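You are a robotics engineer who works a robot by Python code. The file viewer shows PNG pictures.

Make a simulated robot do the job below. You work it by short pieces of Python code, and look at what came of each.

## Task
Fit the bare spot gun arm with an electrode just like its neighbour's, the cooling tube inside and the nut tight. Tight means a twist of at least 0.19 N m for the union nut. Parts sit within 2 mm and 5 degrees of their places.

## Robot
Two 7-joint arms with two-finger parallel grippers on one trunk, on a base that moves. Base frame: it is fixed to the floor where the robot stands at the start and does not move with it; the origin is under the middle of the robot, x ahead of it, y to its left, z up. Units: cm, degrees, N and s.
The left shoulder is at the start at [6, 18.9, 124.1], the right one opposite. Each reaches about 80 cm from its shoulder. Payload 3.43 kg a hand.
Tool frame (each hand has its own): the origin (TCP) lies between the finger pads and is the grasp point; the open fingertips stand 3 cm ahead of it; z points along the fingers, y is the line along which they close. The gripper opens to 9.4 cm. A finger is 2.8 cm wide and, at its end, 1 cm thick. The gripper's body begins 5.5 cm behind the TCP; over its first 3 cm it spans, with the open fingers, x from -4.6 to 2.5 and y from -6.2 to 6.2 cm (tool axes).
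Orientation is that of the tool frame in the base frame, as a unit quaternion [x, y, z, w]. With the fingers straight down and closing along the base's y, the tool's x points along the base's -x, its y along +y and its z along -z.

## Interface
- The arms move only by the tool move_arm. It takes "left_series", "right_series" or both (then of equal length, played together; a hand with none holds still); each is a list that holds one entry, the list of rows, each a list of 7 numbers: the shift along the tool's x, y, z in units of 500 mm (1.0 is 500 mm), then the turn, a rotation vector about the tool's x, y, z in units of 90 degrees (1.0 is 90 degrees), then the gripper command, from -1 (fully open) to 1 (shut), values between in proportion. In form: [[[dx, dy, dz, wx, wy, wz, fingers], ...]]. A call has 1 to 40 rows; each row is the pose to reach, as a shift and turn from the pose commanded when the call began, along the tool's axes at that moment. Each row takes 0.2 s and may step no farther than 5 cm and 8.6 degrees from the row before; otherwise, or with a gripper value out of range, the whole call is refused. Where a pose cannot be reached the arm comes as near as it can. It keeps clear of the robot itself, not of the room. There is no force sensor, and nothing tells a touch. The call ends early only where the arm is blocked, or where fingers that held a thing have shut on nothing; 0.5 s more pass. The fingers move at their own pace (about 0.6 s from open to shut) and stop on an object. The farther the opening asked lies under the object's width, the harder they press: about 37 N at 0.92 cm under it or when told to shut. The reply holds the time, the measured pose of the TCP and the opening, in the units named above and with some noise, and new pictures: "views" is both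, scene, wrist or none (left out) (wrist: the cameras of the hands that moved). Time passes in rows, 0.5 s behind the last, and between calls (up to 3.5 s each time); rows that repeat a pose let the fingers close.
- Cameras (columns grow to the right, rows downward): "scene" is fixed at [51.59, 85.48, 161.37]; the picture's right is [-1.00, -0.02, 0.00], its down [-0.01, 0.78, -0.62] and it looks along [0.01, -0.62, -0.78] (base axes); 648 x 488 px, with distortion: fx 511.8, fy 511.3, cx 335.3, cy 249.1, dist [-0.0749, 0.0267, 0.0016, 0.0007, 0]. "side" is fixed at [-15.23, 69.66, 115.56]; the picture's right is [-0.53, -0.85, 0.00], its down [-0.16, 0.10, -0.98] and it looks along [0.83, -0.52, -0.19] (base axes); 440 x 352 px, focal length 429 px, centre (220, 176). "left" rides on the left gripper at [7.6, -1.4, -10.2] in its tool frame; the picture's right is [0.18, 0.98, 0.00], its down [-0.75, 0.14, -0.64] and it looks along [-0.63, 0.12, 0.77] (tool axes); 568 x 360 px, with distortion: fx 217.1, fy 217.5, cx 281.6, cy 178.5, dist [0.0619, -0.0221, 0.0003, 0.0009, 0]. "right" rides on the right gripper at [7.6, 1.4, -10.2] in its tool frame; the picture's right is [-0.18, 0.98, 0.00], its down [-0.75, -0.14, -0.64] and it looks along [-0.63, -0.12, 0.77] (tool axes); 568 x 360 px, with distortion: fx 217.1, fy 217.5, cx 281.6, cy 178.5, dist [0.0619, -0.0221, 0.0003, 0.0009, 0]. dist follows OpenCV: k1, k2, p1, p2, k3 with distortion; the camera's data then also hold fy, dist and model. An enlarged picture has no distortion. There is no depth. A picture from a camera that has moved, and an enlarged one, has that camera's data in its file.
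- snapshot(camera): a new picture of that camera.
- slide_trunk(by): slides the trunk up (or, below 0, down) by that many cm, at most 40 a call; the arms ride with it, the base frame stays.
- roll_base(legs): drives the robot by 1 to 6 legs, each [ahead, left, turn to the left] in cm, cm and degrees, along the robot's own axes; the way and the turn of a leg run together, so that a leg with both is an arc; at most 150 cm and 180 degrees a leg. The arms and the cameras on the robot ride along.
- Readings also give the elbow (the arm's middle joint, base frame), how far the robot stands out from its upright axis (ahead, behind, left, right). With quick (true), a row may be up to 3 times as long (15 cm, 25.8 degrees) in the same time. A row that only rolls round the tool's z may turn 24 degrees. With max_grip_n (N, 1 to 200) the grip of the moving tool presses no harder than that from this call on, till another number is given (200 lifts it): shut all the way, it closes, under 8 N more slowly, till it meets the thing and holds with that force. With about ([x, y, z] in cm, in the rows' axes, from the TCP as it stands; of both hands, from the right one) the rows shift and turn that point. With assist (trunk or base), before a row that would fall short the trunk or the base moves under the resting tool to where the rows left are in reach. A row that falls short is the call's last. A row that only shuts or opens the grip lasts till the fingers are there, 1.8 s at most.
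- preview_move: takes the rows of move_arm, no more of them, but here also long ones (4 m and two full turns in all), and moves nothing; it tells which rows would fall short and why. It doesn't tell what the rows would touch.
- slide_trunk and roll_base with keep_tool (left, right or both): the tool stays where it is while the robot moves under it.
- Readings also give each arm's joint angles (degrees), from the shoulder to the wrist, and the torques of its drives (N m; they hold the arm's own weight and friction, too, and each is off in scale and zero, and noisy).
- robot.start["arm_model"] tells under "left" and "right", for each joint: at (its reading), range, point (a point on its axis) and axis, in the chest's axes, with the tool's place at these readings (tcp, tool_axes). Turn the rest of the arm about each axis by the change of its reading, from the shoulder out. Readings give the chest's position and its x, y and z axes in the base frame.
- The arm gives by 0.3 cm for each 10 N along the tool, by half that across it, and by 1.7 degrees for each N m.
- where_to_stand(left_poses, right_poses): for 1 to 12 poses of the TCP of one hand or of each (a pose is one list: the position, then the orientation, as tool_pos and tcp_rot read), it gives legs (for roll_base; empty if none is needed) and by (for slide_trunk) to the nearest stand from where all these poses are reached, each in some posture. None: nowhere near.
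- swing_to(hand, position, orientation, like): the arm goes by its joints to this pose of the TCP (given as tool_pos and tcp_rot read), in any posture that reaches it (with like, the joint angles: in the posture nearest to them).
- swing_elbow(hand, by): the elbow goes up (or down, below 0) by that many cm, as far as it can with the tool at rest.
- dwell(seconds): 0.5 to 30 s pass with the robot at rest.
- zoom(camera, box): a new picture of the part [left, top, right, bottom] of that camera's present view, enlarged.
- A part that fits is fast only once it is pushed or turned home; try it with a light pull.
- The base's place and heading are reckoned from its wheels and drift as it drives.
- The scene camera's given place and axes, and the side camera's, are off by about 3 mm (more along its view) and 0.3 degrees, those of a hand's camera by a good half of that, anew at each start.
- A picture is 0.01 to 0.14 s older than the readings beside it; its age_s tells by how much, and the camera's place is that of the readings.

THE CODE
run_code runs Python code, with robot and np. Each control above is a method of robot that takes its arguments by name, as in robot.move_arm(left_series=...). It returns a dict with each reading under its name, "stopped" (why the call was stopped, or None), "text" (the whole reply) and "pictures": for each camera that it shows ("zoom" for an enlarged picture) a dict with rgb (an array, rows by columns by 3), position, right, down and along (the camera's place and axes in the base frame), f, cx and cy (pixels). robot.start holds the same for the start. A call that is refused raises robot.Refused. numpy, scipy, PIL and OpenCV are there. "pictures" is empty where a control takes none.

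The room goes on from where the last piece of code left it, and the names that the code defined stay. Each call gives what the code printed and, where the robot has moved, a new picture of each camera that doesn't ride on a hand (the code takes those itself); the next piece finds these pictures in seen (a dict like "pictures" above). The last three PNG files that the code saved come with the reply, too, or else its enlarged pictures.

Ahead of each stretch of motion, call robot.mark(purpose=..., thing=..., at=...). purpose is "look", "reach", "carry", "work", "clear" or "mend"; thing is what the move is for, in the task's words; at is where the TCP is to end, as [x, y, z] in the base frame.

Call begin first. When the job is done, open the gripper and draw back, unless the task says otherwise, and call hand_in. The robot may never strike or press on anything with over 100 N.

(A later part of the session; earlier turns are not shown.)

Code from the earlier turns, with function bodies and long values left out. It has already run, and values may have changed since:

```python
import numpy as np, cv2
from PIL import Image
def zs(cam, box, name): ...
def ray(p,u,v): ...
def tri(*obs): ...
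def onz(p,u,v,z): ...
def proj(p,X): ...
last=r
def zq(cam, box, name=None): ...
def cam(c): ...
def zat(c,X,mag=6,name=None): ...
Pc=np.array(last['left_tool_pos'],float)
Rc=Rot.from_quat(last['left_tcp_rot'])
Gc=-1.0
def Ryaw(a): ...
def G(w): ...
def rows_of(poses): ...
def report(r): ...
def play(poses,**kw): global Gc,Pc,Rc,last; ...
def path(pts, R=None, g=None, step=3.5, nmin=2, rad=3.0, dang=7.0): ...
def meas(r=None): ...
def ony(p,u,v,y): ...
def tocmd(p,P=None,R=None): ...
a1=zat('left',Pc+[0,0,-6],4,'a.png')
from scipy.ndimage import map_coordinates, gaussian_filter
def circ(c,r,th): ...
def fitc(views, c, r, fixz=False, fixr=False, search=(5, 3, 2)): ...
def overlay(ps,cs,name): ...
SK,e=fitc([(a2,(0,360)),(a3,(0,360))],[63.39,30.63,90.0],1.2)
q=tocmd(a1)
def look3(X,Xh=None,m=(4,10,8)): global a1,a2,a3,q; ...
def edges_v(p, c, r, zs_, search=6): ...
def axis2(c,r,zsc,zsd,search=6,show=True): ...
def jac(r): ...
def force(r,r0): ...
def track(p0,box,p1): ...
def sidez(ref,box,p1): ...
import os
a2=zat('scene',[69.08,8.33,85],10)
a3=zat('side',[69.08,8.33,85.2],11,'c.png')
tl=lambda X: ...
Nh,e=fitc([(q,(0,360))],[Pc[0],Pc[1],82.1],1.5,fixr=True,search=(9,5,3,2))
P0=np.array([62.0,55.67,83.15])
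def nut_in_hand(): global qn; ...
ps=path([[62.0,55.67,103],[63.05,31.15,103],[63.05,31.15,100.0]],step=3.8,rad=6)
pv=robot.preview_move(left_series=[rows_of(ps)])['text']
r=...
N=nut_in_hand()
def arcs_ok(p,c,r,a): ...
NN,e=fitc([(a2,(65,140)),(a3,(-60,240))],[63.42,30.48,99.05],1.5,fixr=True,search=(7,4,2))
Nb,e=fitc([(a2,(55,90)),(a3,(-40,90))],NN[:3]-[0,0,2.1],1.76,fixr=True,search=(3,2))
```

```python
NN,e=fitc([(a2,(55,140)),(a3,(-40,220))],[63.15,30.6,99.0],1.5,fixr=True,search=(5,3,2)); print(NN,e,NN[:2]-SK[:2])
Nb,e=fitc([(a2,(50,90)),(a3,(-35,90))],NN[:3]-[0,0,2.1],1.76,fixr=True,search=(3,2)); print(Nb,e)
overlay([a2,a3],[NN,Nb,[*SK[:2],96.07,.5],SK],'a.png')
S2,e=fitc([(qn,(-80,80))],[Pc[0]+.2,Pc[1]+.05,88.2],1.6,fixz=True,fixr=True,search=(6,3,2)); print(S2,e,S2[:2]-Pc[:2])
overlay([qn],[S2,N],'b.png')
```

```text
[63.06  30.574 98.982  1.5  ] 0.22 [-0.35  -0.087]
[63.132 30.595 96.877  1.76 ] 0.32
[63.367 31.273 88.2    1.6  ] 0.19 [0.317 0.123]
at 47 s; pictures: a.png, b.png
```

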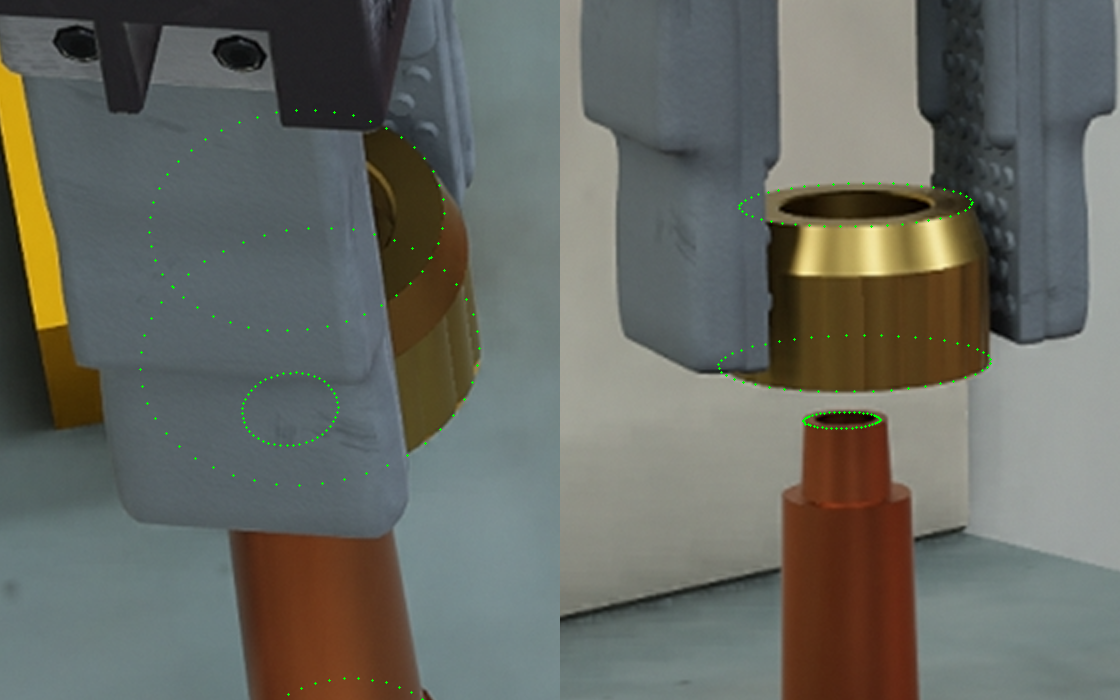

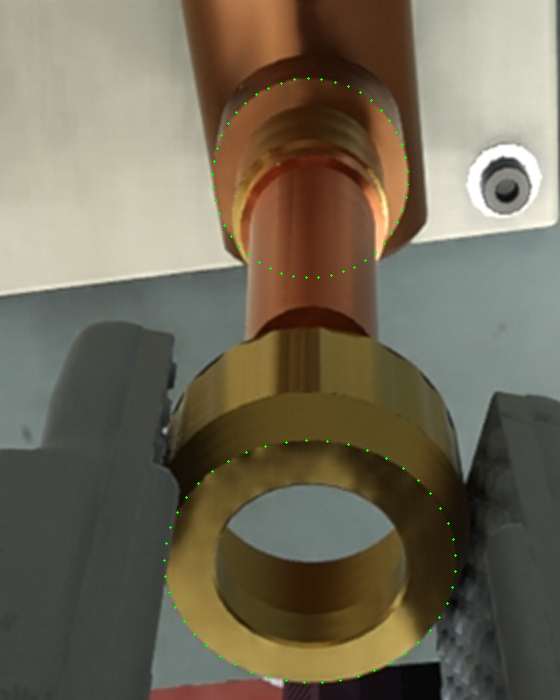

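```python
def nutpos(g=(0,0),z=None,S=(5,3,2)):
    z=Pc[2]-1.02 if z is None else z
    NN,e=fitc([(a2,(55,140)),(a3,(-35,110))],[SK[0]+g[0],SK[1]+g[1],z],1.5,fixr=True,search=S); print('nut',NN,e,(NN[:2]-SK[:2]).round(3)); return NN
r=play([(np.array(P),Rc,1.0) for P in [(63.2,31.18,99.8),(63.33,31.2,99.3),(63.33,31.2,98.5),(63.33,31.2,97.7),(63.33,31.2,97.1),(63.33,31.2,96.8)]])
look3([63.4,30.66,94],Pc+[0,0,-2],(3,8,8))
NN=nutpos(); overlay([a2,a3],[NN],'b.png')
ST,e=fitc([(q,(0,360))],[Pc[0],Pc[1],96.05],.5,fixr=True,fixz=True,search=(6,3,2)); print(ST,e,ST[:2]-Pc[:2])
overlay([q],[ST],'c.png')
```

```text
t 48.2 stop None cmd [63.33 31.2  96.8 ] meas [63.19 31.16 96.87] d [-0.14 -0.04  0.07] drot [ 0.    0.11 -0.01] open 3.3
   q [32.5, 35.6, 22.3, 107.2, -0.3, 14.9, 164.9] tau [0.23, -13.05, -8.09, -2.21, 0.06, -0.13, -0.02] chest [16.77, 8.9, 124.25]
nut [63.376 30.724 95.806  1.5  ] 0.29 [-0.034  0.063]
[63.392 31.178 96.05   0.5  ] 0.54 [ 0.062 -0.022]
at 48 s; pictures: scene, side, a.png, b.png, c.png
```

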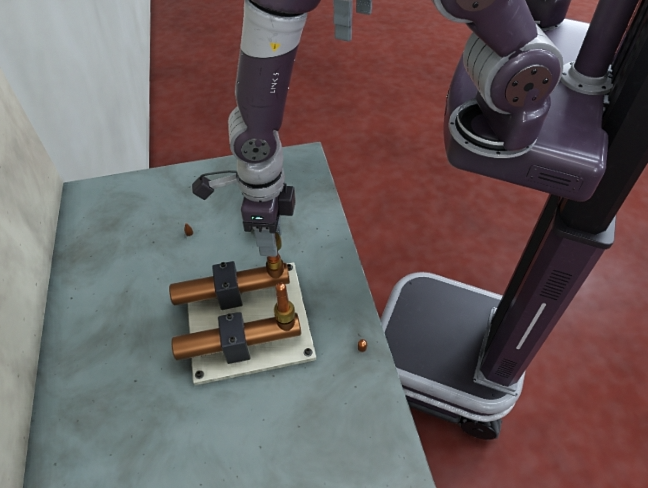

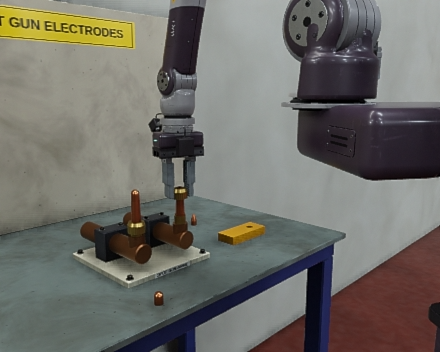

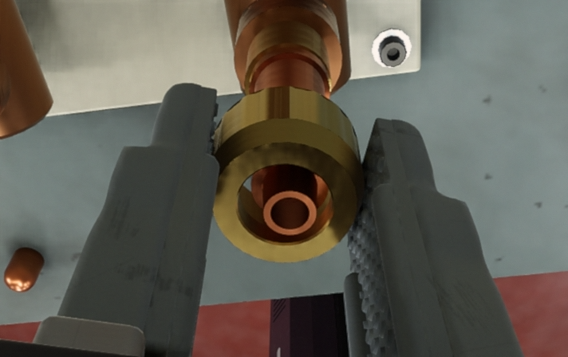

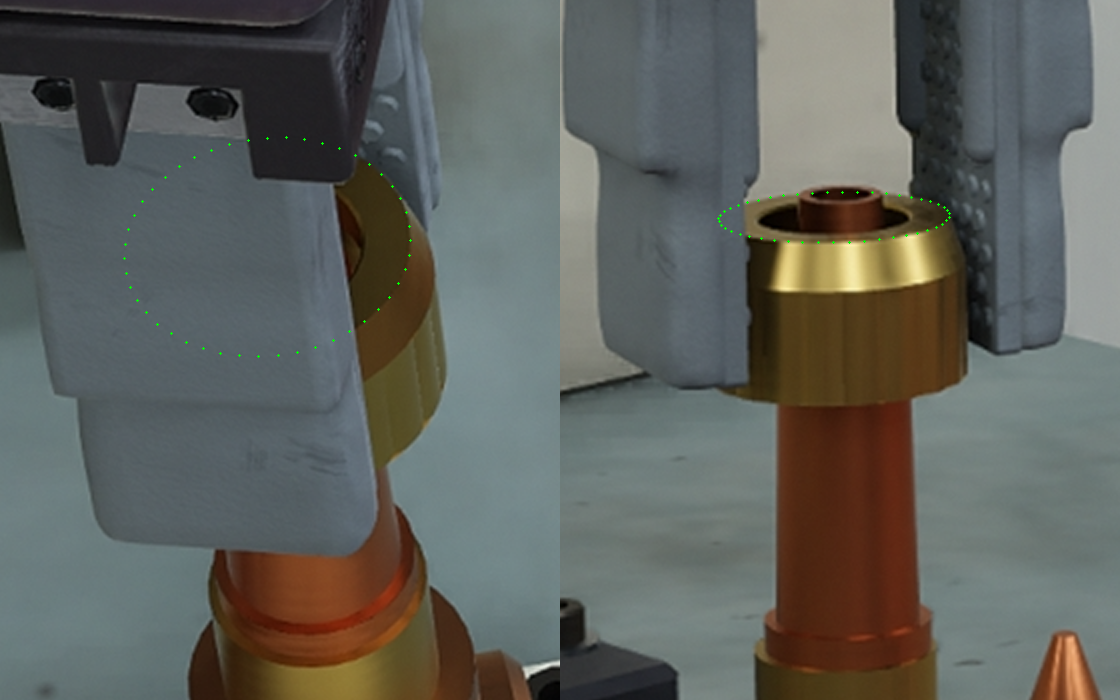

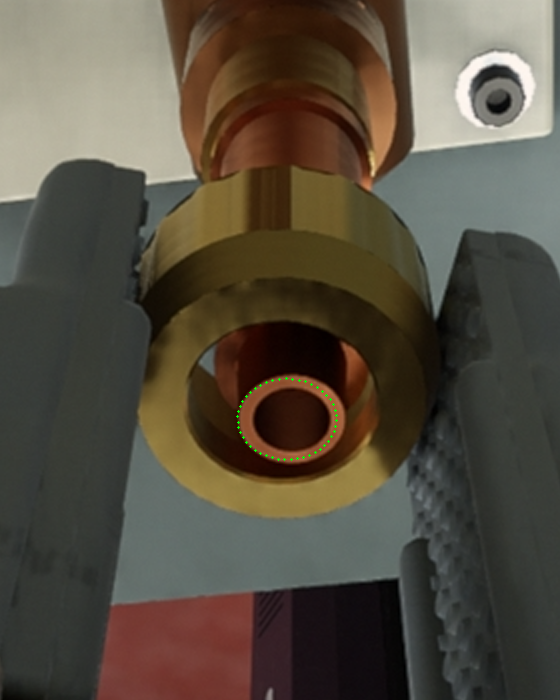

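```python
r0=last
r=play(path([[63.34,31.16,96.3],[63.34,31.16,93.35]],step=1.1,rad=.2)); print('F',force(r,r0))
look3([63.4,30.66,91.5],Pc+[0,0,-1],(3,8,8))
NN=nutpos(); off=NN[:2]-SK[:2]
r0=last
if np.linalg.norm(off)<0.1 and abs(NN[2]-(Pc[2]-1.0))<0.15:
    r=play(path([[Pc[0]-.5*off[0],Pc[1]-.5*off[1],92.4]],step=0.5)); print('F',force(r,r0))
    look3([63.4,30.66,91.5],Pc+[0,0,-1],(3,8,8)); NN=nutpos()
overlay([a2,a3],[NN],'b.png')
```

```text
t 49.4 stop None cmd [63.34 31.16 93.35] meas [63.26 31.16 93.48] d [-0.08  0.    0.13] drot [ 0.01  0.23 -0.01] open 3.3
   q [32.5, 40.9, 24.0, 104.0, -0.3, 11.2, 165.0] tau [0.0, -14.47, -7.95, -1.34, 0.11, -0.13, -0.02] chest [16.78, 8.9, 124.25]
F [-0.5 -1.   1.6]
nut [63.428 30.721 92.379  1.5  ] 0.29 [0.018 0.06 ]
t 50.3 stop None cmd [63.33 31.13 92.4 ] meas [63.26 31.15 92.6 ] d [-0.07  0.02  0.2 ] drot [0.01 0.23 0.1 ] open 3.29
   q [32.3, 42.3, 24.4, 103.0, -0.6, 10.5, 165.6] tau [-1.04, -12.97, -8.38, -2.45, 0.19, -0.3, -0.05] chest [16.73, 8.93, 124.26]
F [ 2.  -2.3 -2.2]
nut [63.409 30.658 91.442  1.5  ] 0.21 [-0.001 -0.003]
at 50 s; pictures: scene, side, a.png, c.png, b.png
```

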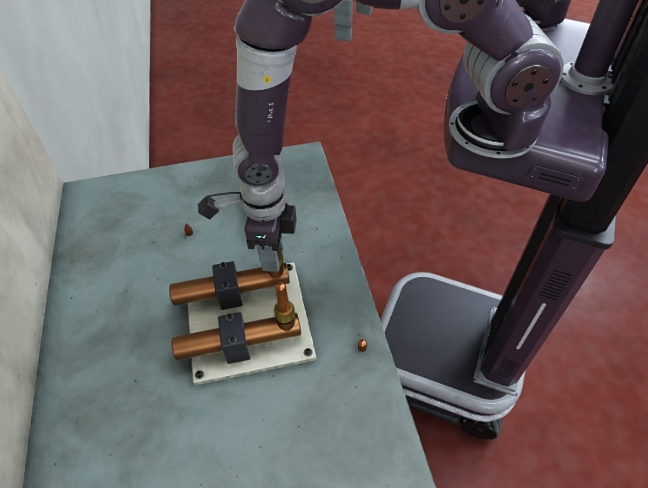

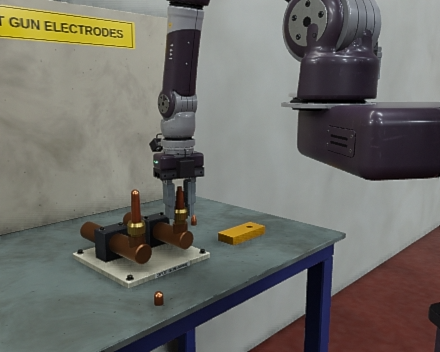

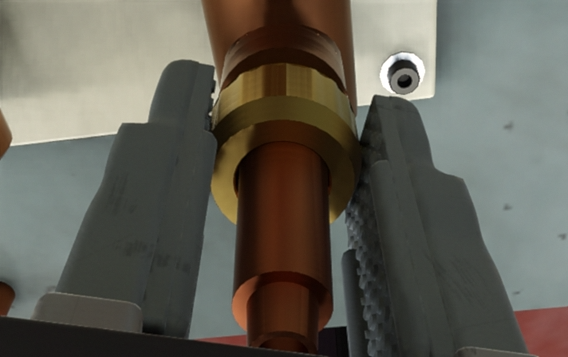

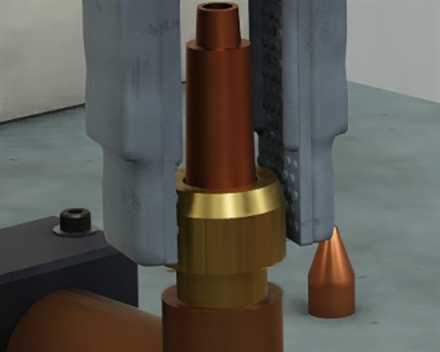

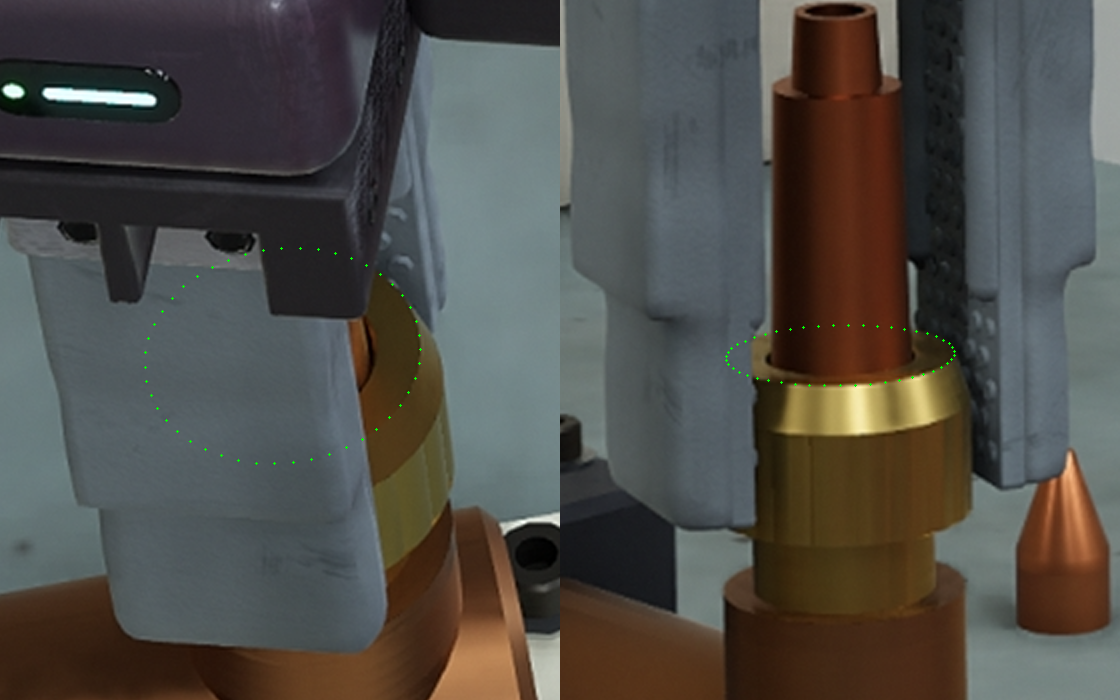

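```python
m2=zat('scene',[60.68,41.38,92.5],8); m3=zat('side',[60.68,41.38,92.5],6)
NB,e=fitc([(m2,(-120,120)),(m3,(-120,120))],[60.68,41.38,90.72],1.5,fixr=True); print('neighbour nut',NB,e)
robot.mark(purpose='work',thing='union nut',at=[63.3,31.15,91.8])
r=play(path([[63.32,31.15,92.1]],step=0.4)); print('F',force(r,r0))
look3([63.4,30.66,91.5],Pc+[0,0,-1],(3,8,8)); NN=nutpos(z=91.3,S=(8,4,2))
zat('side',[63.4,34,97],3.5,'b.png');
```

```text
neighbour nut [60.698 41.327 90.84   1.5  ] 0.29
t 50.9 stop None cmd [63.32 31.15 92.1 ] meas [63.26 31.15 92.6 ] d [-0.06  0.    0.5 ] drot [0.01 0.23 0.1 ] open 3.29
   q [32.3, 42.4, 24.4, 102.8, -0.5, 10.6, 165.4] tau [-0.83, -10.57, -6.57, -1.95, 0.21, -0.53, -0.03] chest [16.65, 8.9, 124.18]
F [  2.8  -1.9 -10.9]
nut [63.41  30.659 91.441  1.5  ] 0.23 [ 0.    -0.002]
at 51 s; pictures: scene, side, a.png, c.png, b.png
```

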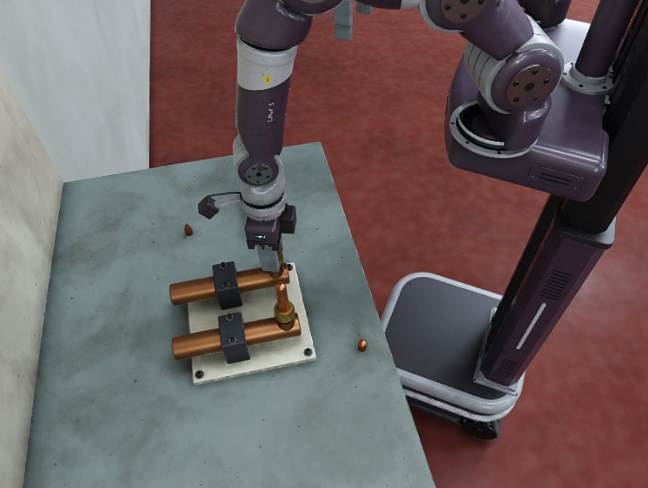

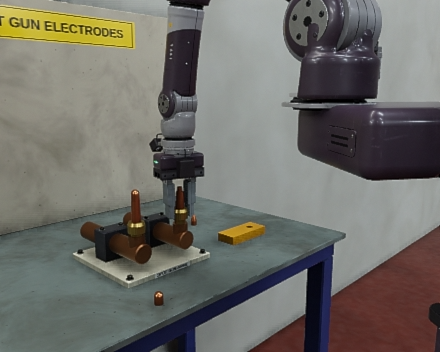

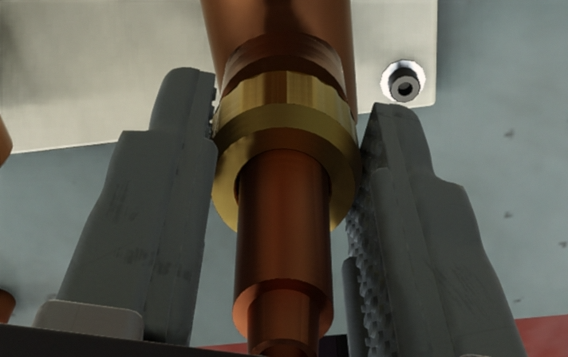

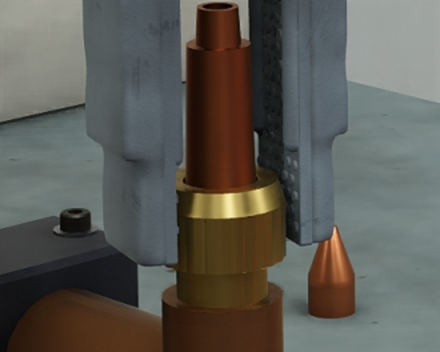

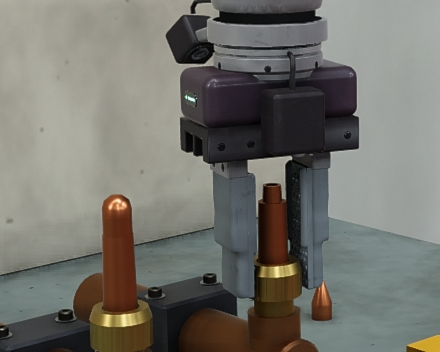

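```python
AX=np.array([63.20,31.17]); CC=np.array([-0.1,0,0]); YAW=176.0
def turn(to,z,g=None,rate=20,**kw):
    global YAW
    g=Gc if g is None else g
    n=int(np.ceil(abs(to-YAW)/rate))+1
    w=np.minimum(np.minimum(np.arange(1,n+1),np.arange(n,0,-1)),2.0); w=np.cumsum(w)/w.sum()
    e0=Pc[:2]-(AX-Rc.apply(CC)[:2]); ps=[]
    for e in w:
        R=Ryaw(YAW+(to-YAW)*e)
        ps.append((np.r_[AX-R.apply(CC)[:2]+e0*max(0,1-3*e),Pc[2]+(z-Pc[2])*e],R,g))
    r=play(ps,**kw); YAW=to; return r
def nutz():
    # height of the nut from its lower edge in the side view, and by the hand camera
    global a1,a2,a3
    a3=zat('side',[63.4,30.66,90.5],10,'c.png'); a2=zat('scene',[63.4,30.66,91],8,'b.png'); a1=zq('left',[180,60,370,180],'a.png')
rfree=r0
r=turn(0,92.05,rate=16); print('F',force(r,rfree))
look3([63.4,30.66,91.5],Pc+[0,0,-1],(3,8,8)); NN=nutpos(z=91.33,S=(6,4,2)); overlay([a2,a3],[NN],'b.png')
```

```text
t 53.7 stop None cmd [63.1  31.17 92.05] meas [62.88 31.18 92.51] d [-0.22  0.01  0.46] drot [0.   0.11 0.  ] open 3.29
   q [32.5, 43.3, 22.9, 104.4, -0.1, 9.5, -11.2] tau [-0.69, -10.56, -5.89, -1.36, 0.07, -0.16, -0.01] chest [16.66, 8.89, 124.23]
F [  0.8  -0.9 -10.2]
nut [63.411 30.652 91.369  1.5  ] 0.31 [ 0.001 -0.009]
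at 54 s; pictures: scene, side, a.png, c.png, b.png
```

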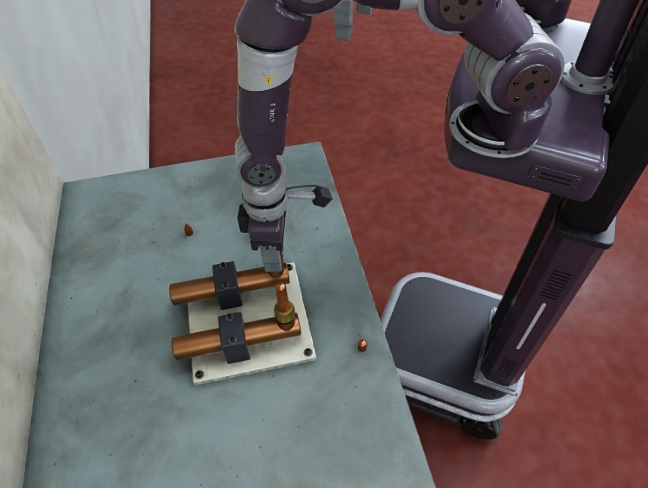

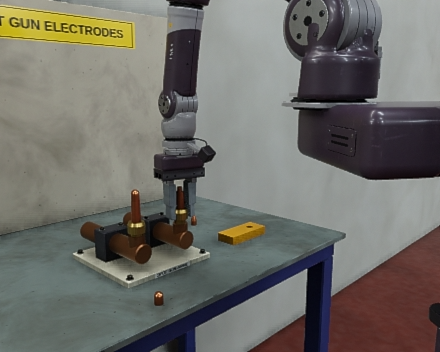

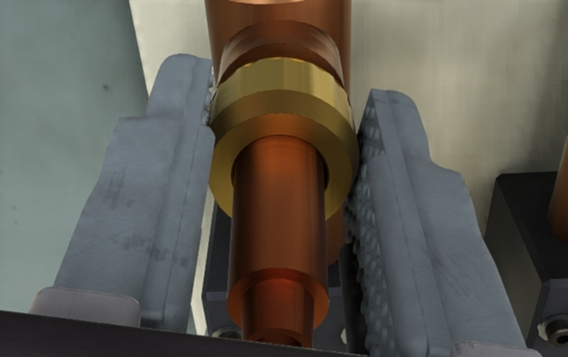

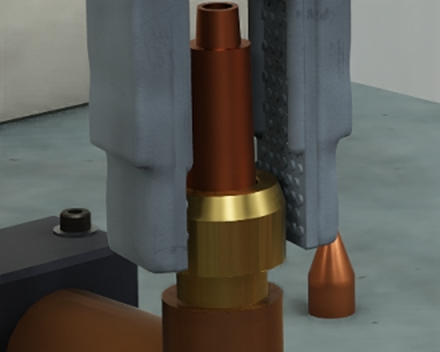

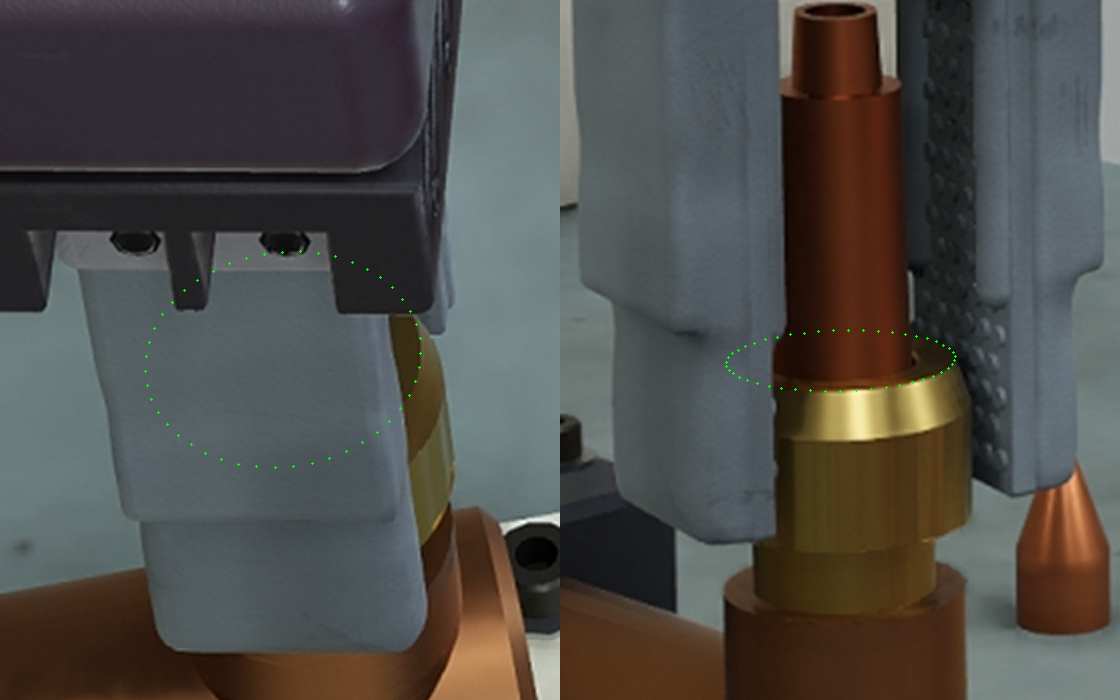

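```python
r=turn(-152,92.15,rate=22); print('F',force(r,rfree))
def regrip(z):
    r=play([(Pc,Rc,G(4.7))])
    r=turn(176,z,rate=23.5)
    return r
r=regrip(92.27); print('F',force(r,rfree))
look3([63.4,30.66,91.5],Pc+[0,0,-1],(3,8,8)); NN=nutpos(z=91.3,S=(6,4,2)); overlay([a2,a3],[NN],'b.png')
Nh,e=fitc([(q,(-125,125))],Pc+[0,0,-1.06],1.5,fixr=True,search=(6,3,2)); print(tl(Nh[:3]),e)
```

```text
t 55.7 stop None cmd [63.29 31.22 92.15] meas [63.31 31.21 92.39] d [ 0.02 -0.01  0.24] drot [-0.03  0.11  0.35] open 3.29
   q [32.5, 42.7, 24.3, 103.0, -0.2, 9.9, -162.8] tau [-0.63, -12.57, -7.73, -2.28, 0.01, -0.22, -0.04] chest [16.65, 8.98, 124.36]
F [ 1.2 -0.1 -3.7]
t 56.6 stop None cmd [63.29 31.22 92.15] meas [63.13 31.19 92.34] d [-0.16 -0.03  0.19] drot [-0.03  0.11  0.24] open 4.71
   q [32.6, 42.8, 24.4, 103.0, 0.0, 9.8, -163.1] tau [-0.05, -13.29, -7.9, -1.64, 0.03, 0.06, 0.0] chest [16.68, 8.97, 124.36]
t 59.9 stop None cmd [63.3  31.16 92.27] meas [63.11 31.16 92.37] d [-0.19 -0.    0.1 ] drot [-0.24 -0.34  0.33] open 4.71
   q [32.6, 42.1, 25.4, 102.9, 1.4, 9.4, 163.6] tau [-0.41, -13.87, -7.63, -1.26, 0.0, -0.09, 0.0] chest [16.7, 8.98, 124.41]
F [-0.1  0.1 -1.3]
nut [63.407 30.646 91.308  1.5  ] 0.28 [-0.003 -0.015]
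[ 0.125 -0.01   1.032] 0.21
at 60 s; pictures: scene, side, a.png, c.png, b.png
```

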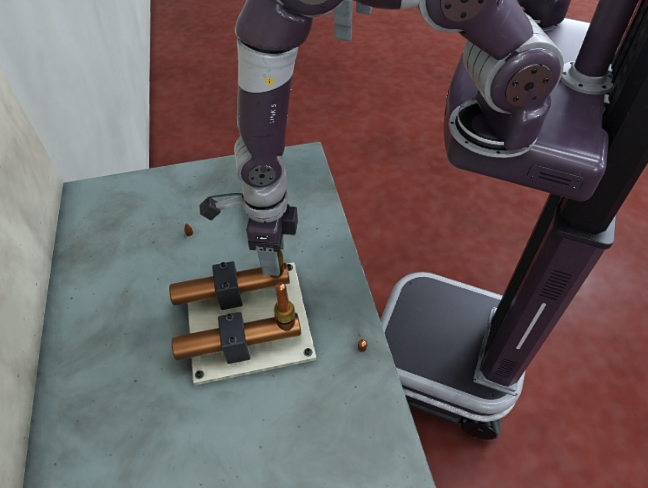

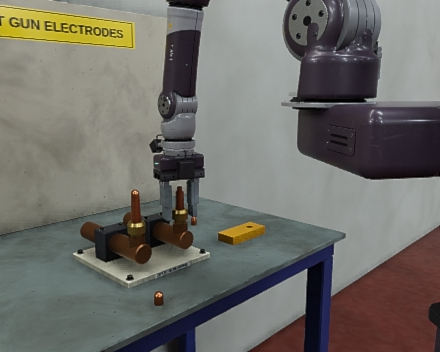

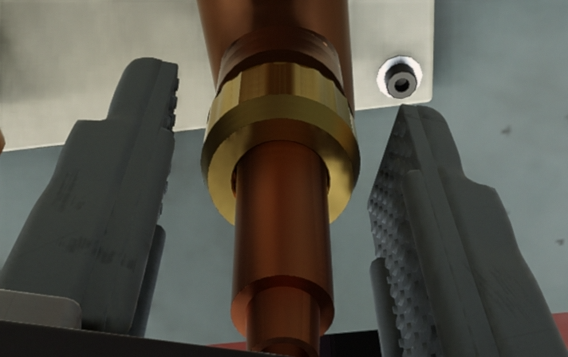

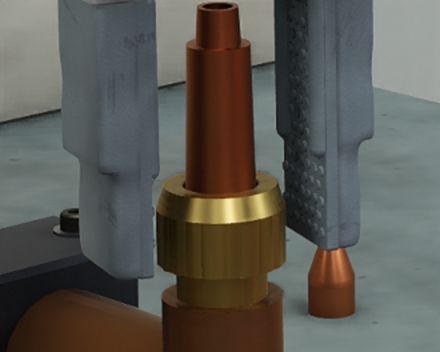

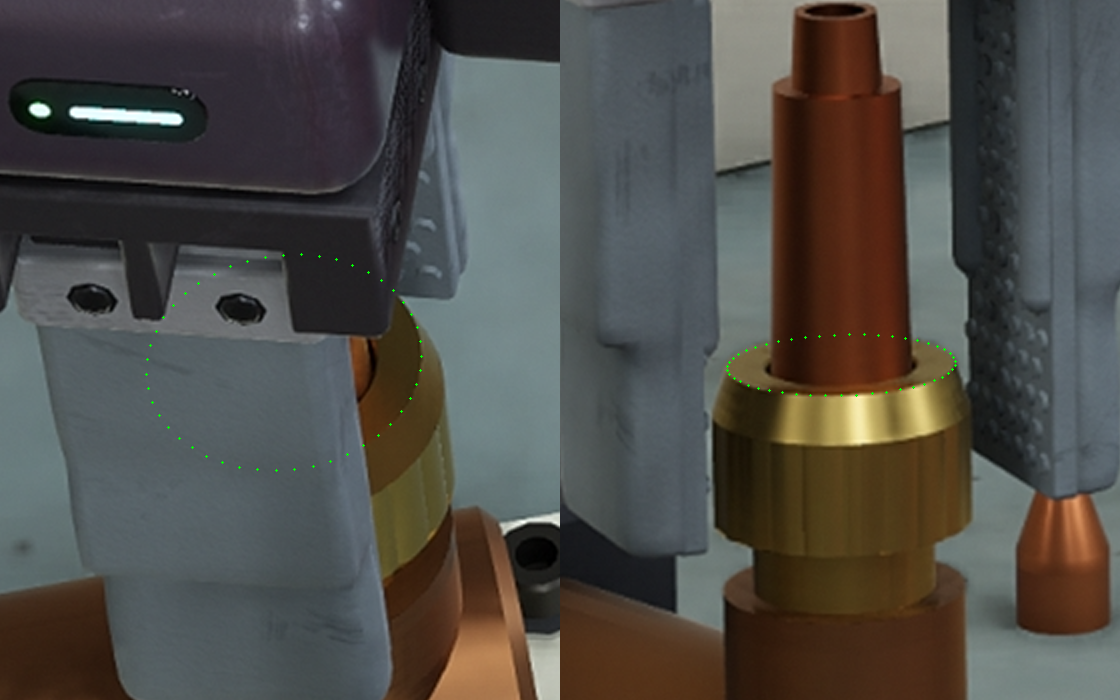

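```python
CC=np.array([0.,0,0])
def check(z):
    global NN
    look3([63.4,30.66,91.5],Pc+[0,0,-1],(3,8,8)); NN=nutpos(z=z,S=(6,4,2))
    Nh,e=fitc([(q,(-125,125))],Pc+[0,0,-1.06],1.5,fixr=True,search=(6,3,2)); print('in hand',tl(Nh[:3]),e)
for k in range(2):
    z0=NN[2]
    r=play([(Pc,Rc,1.0)],max_grip_n=25)
    r=turn(-152,Pc[2]-.14,rate=23); t7=r['left_joint torques'][6]; print('F',force(r,rfree))
    if r['stopped'] or abs(t7)>0.15: break
    r=regrip(Pc[2]); check(z0-.135)
    if abs(z0-NN[2]-.135)>.04: break
os.remove('b.png')
```

```text
t 61.0 stop None cmd [63.3  31.16 92.27] meas [63.14 31.16 92.35] d [-0.16 -0.    0.08] drot [ 0.11 -0.12 -0.13] open 3.3
   q [32.4, 42.2, 25.2, 102.9, -0.9, 9.5, 165.4] tau [0.9, -12.91, -7.95, -1.73, 0.05, 0.05, -0.04] chest [16.82, 8.84, 124.44]
t 64.6 stop None cmd [63.2  31.17 92.13] meas [63.08 31.16 92.25] d [-0.12 -0.01  0.12] drot [ 0.    0.   -0.23] open 3.26
   q [32.5, 42.9, 24.7, 102.8, 0.3, 9.6, -163.8] tau [-0.6, -13.04, -6.46, -0.39, -0.02, 0.52, -0.02] chest [16.84, 8.98, 124.38]
F [-2.7 -0.6 -0.8]
t 65.1 stop None cmd [63.2  31.17 92.13] meas [63.14 31.01 92.26] d [-0.06 -0.16  0.13] drot [-0.17  0.19  0.13] open 4.67
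   q [32.5, 42.9, 24.8, 102.8, 0.4, 9.6, -163.6] tau [0.3, -13.28, -8.05, -1.76, 0.12, 0.05, 0.0] chest [16.68, 8.82, 124.52]
t 68.6 stop None cmd [63.2  31.17 92.13] meas [63.12 31.06 92.31] d [-0.08 -0.11  0.18] drot [-0.23  0.01 -0.01] open 4.67
   q [32.6, 41.4, 27.2, 101.5, 1.3, 9.7, 163.4] tau [0.62, -13.17, -8.02, -1.74, -0.03, 0.03, -0.03] chest [16.69, 8.84, 124.52]
nut [63.409 30.645 91.173  1.5  ] 0.24 [-0.001 -0.016]
in hand [ 0.192 -0.05   1.09 ] 0.2
t 69.8 stop None cmd [63.2  31.17 92.13] meas [63.18 31.18 92.31] d [-0.02  0.01  0.18] drot [0.12 0.11 0.1 ] open 3.24
   q [32.5, 41.7, 27.0, 101.3, -0.6, 10.0, 165.3] tau [0.75, -14.06, -8.23, -1.98, 0.05, -0.16, -0.04] chest [16.68, 8.8, 124.52]
t 73.4 stop None cmd [63.2  31.17 91.99] meas [63.06 31.11 92.14] d [-0.14 -0.06  0.15] drot [0.08 0.14 0.02] open 3.24
   q [32.5, 42.6, 26.1, 101.7, -0.1, 9.6, -163.2] tau [0.92, -12.88, -7.9, -1.61, -0.11, 0.12, -0.02] chest [16.71, 8.89, 124.49]
F [-1.3  3.6 -0.7]
t 73.9 stop None cmd [63.2  31.17 91.99] meas [63.06 31.26 92.16] d [-0.14  0.09  0.17] drot [-0.06  0.22  0.02] open 4.66
   q [32.6, 42.6, 26.1, 101.6, -0.1, 9.8, -163.3] tau [-0.49, -13.41, -8.07, -1.47, -0.06, 0.03, 0.05] chest [16.8, 8.9, 124.54]
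t 77.5 stop None cmd [63.2  31.17 91.99] meas [62.93 31.08 92.21] d [-0.27 -0.09  0.22] drot [-0.12 -0.11 -0.01] open 4.66
   q [32.6, 41.7, 27.6, 101.1, 1.0, 9.3, 163.7] tau [-0.23, -13.65, -7.66, -1.5, -0.02, 0.04, -0.05] chest [16.74, 8.95, 124.67]
nut [63.408 30.638 91.035  1.5  ] 0.31 [-0.002 -0.023]
in hand [0.156 0.004 1.076] 0.22
at 78 s; pictures: scene, side, a.png, c.png
```

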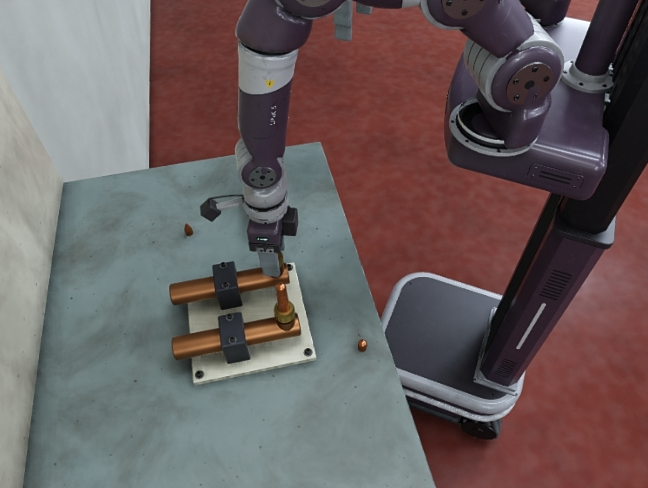

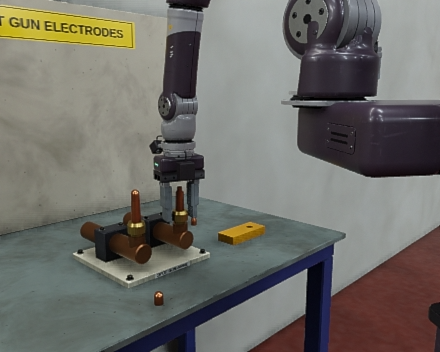

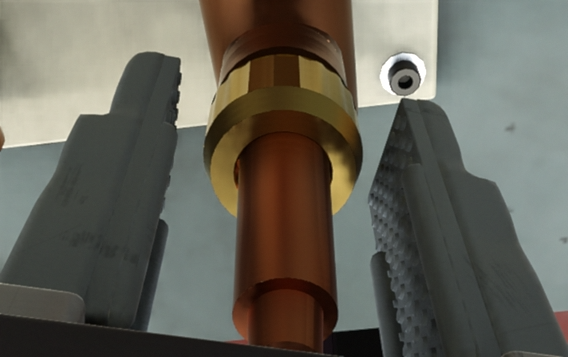

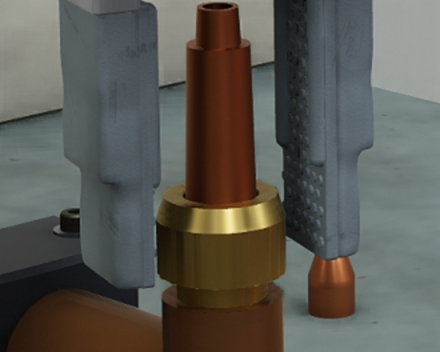

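```python
z0=NN[2]
r=play([(Pc,Rc,1.0)],max_grip_n=22)
r=turn(-152,Pc[2]-.14,rate=23); t7=r['left_joint torques'][6]; print('F',force(r,rfree))
if not(r['stopped'] or abs(t7)>0.15):
    r=regrip(Pc[2])
check(z0-.135); os.remove('b.png')
```

```text
t 78.7 stop None cmd [63.2  31.17 91.99] meas [62.9  31.07 92.18] d [-0.3  -0.1   0.19] drot [ 0.11 -0.    0.1 ] open 3.27
   q [32.5, 42.0, 27.4, 101.0, -0.7, 9.7, 165.5] tau [0.45, -13.46, -8.55, -2.5, 0.01, -0.18, 0.0] chest [16.7, 8.91, 124.67]
t 82.4 stop None cmd [63.2  31.17 91.85] meas [62.95 31.03 92.01] d [-0.25 -0.14  0.16] drot [-0.03  0.11  0.13] open 3.36
   q [32.5, 41.6, 28.7, 100.0, 0.3, 9.9, -163.5] tau [0.63, -14.04, -7.85, -1.77, -0.18, -0.38, -0.11] chest [16.72, 8.93, 124.67]
F [ 0.4  4.  -2.5]
t 82.9 stop None cmd [63.2  31.17 91.85] meas [63.06 31.13 91.98] d [-0.14 -0.04  0.13] drot [ 0.06 -0.22  0.24] open 4.73
   q [32.6, 41.4, 28.9, 100.2, 1.0, 9.2, -164.3] tau [-0.18, -14.03, -7.74, -1.31, -0.02, -0.07, 0.06] chest [16.74, 8.97, 124.67]
t 86.3 stop None cmd [63.2  31.17 91.85] meas [63.07 31.24 91.92] d [-0.13  0.07  0.07] drot [-0.23  0.12  0.22] open 4.73
   q [32.6, 42.1, 28.0, 100.3, 0.7, 9.7, 164.3] tau [0.16, -13.27, -7.9, -1.66, -0.02, 0.01, -0.01] chest [16.79, 8.89, 124.63]
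nut [63.407 30.642 90.992  1.5  ] 0.34 [-0.003 -0.019]
in hand [ 0.146 -0.027  0.903] 0.21
at 86 s; pictures: scene, side, a.png, c.png
```

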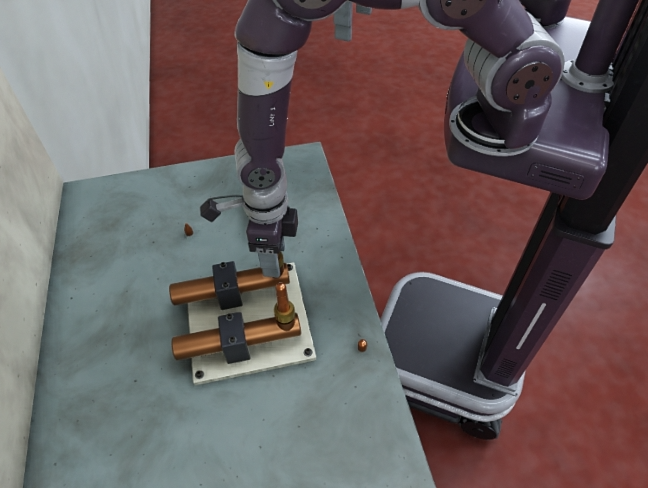

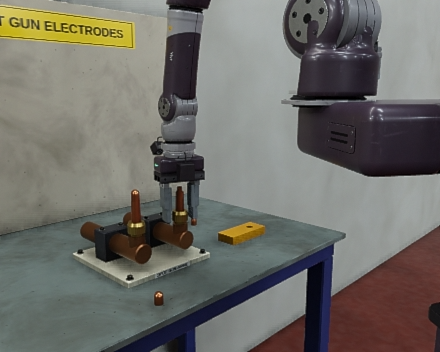

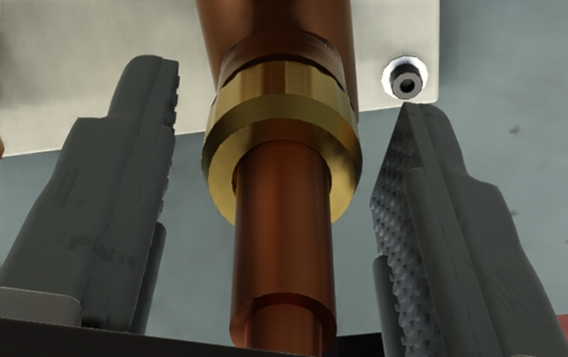

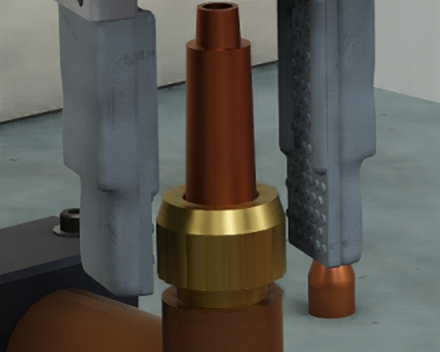

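```python
m2=zat('scene',[60.68,41.38,90.5],10); m3=zat('side',[60.68,41.38,90.5],11); b3=zat('side',[63.4,30.66,90.5],12)
for z in (90.7,90.85,91.0):
    print('nb top',fitc([(m2,(-120,120)),(m3,(-120,120))],[60.68,41.38,z],1.5,fixr=True,search=(4,3,2)))
def zscan(p,c,r,z0,z1,arc=(-50,50)):
    im=gaussian_filter(p['rgb'].astype(float),(0.8,0.8,0)); az=np.arctan2(p['position'][1]-c[1],p['position'][0]-c[0]); th=az+np.radians(np.linspace(*arc,60))
    Z=np.arange(z0,z1,.005); V=[]
    for z in Z:
        u=proj(p,circ([c[0],c[1],z],r,th)); V.append(np.stack([map_coordinates(im[...,j],[u[:,1],u[:,0]],order=1) for j in range(3)],-1))
    V=np.array(V); g=np.linalg.norm(V[6:]-V[:-6],axis=2).mean(1)
    from scipy.signal import find_peaks
    k,_=find_peaks(g,prominence=1.5); return [(round(Z[i+3],3),round(g[i],1)) for i in k]
for nm,p,c in [('nb',m3,NB),('new',b3,SK)]:
    print(nm,'r1.5',zscan(p,c,1.5,90.6,91.3)); print('  r1.75',zscan(p,c,1.75,87.8,90.6)); print('  r1.6',zscan(p,c,1.6,87.8,88.6))
overlay([m3,b3],[NB,NN],'a.png')
Image.fromarray(np.hstack([m3['rgb'],b3['rgb']])).resize((1320,528),Image.BICUBIC).save('b.png')
```

```text
nb top (array([60.696, 41.364, 90.906,  1.5  ]), 0.34)
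nb top (array([60.686, 41.407, 90.984,  1.5  ]), 0.31)
nb top (array([60.687, 41.406, 90.984,  1.5  ]), 0.31)
nb r1.5 [(np.float64(90.97), np.float64(59.4)), (np.float64(91.14), np.float64(13.5))]
  r1.75 [(np.float64(87.875), np.float64(27.7)), (np.float64(88.32), np.float64(7.0)), (np.float64(88.39), np.float64(5.2)), (np.float64(88.465), np.float64(6.3)), (np.float64(88.87), np.float64(12.6)), (np.float64(90.38), np.float64(71.7))]
  r1.6 [(np.float64(87.82), np.float64(29.0)), (np.float64(88.265), np.float64(7.6)), (np.float64(88.42), np.float64(7.0))]
new r1.5 [(np.float64(90.985), np.float64(67.1)), (np.float64(91.15), np.float64(12.1))]
  r1.75 [(np.float64(87.84), np.float64(27.9)), (np.float64(88.32), np.float64(5.6)), (np.float64(88.445), np.float64(5.7)), (np.float64(88.885), np.float64(10.5)), (np.float64(90.395), np.float64(67.9))]
  r1.6 [(np.float64(88.395), np.float64(6.0))]
at 86 s; pictures: a.png, b.png
```

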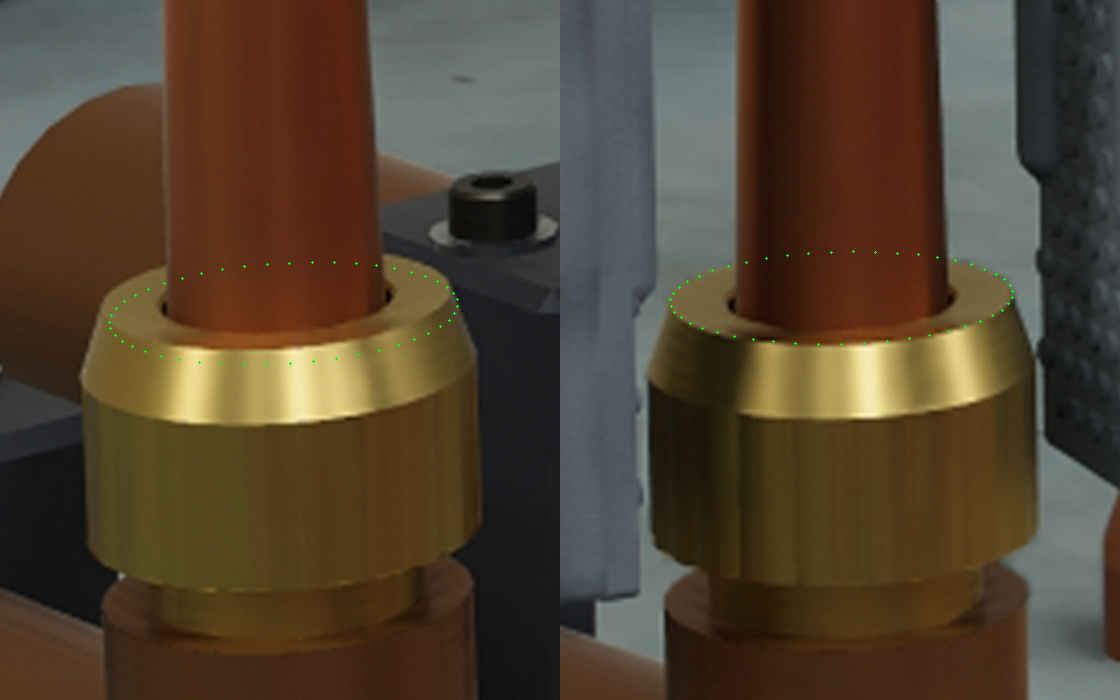

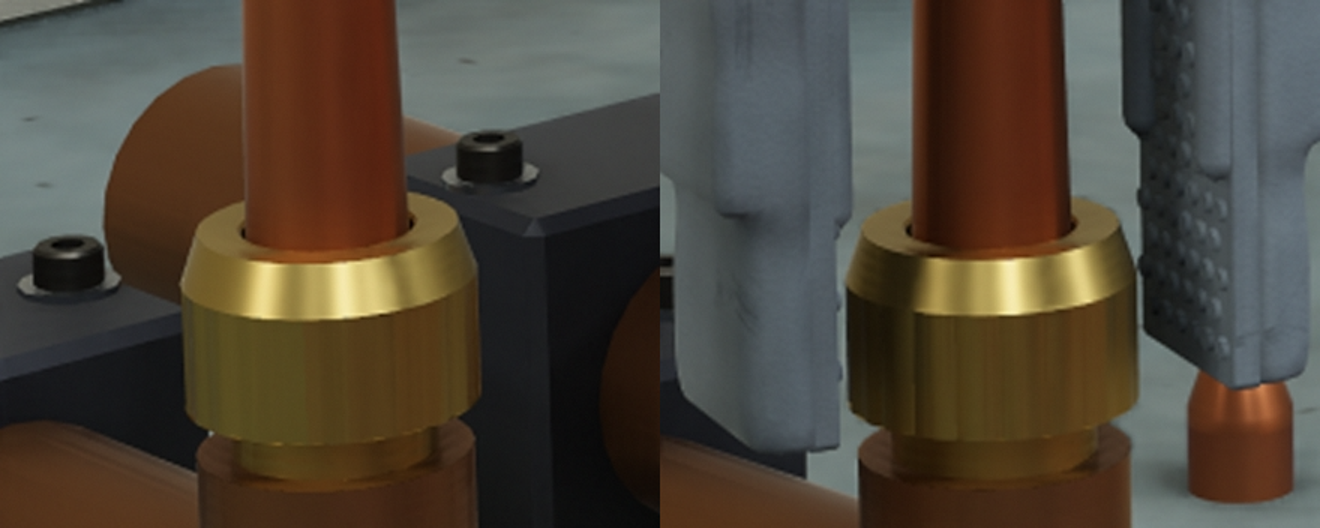

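```python
before3=b3; before1=zq('left',[240,85,320,135])
r=play([(Pc,Rc,1.0)],max_grip_n=33); rg=r
r=turn(164,Pc[2],rate=6)
print('torque',r['left_joint torques'][6],'was',rg['left_joint torques'][6])
b3=zat('side',[63.4,30.66,90.5],12); after1=zq('left',[240,85,320,135])
Image.fromarray(np.hstack([before3['rgb'],b3['rgb']])).resize((1320,528),Image.BICUBIC).save('b.png')
Image.fromarray(np.hstack([before1['rgb'],after1['rgb']])).save('a.png')
print(zscan(b3,SK,1.5,90.6,91.3,(-30,50)))
```

```text
t 87.0 stop None cmd [63.2  31.17 91.85] meas [63.09 31.23 91.91] d [-0.11  0.06  0.06] drot [-0.12 -0.23 -0.01] open 3.3
   q [32.5, 41.9, 28.1, 100.5, 0.9, 9.0, 163.7] tau [-0.66, -12.73, -6.36, -0.35, 0.16, 0.44, 0.0] chest [16.82, 8.93, 124.63]
t 87.9 stop None cmd [63.2  31.17 91.85] meas [63.01 31.21 91.88] d [-0.19  0.04  0.03] drot [0.02 0.11 1.18] open 3.29
   q [32.5, 41.8, 28.4, 100.5, -0.3, 9.3, 154.1] tau [-1.69, -14.09, -8.87, -2.1, -0.28, -0.28, -0.62] chest [16.64, 8.97, 124.65]
torque -0.62 was 0.0
[(np.float64(90.985), np.float64(78.4)), (np.float64(91.15), np.float64(12.0))]
at 88 s; pictures: scene, side, b.png, a.png
```

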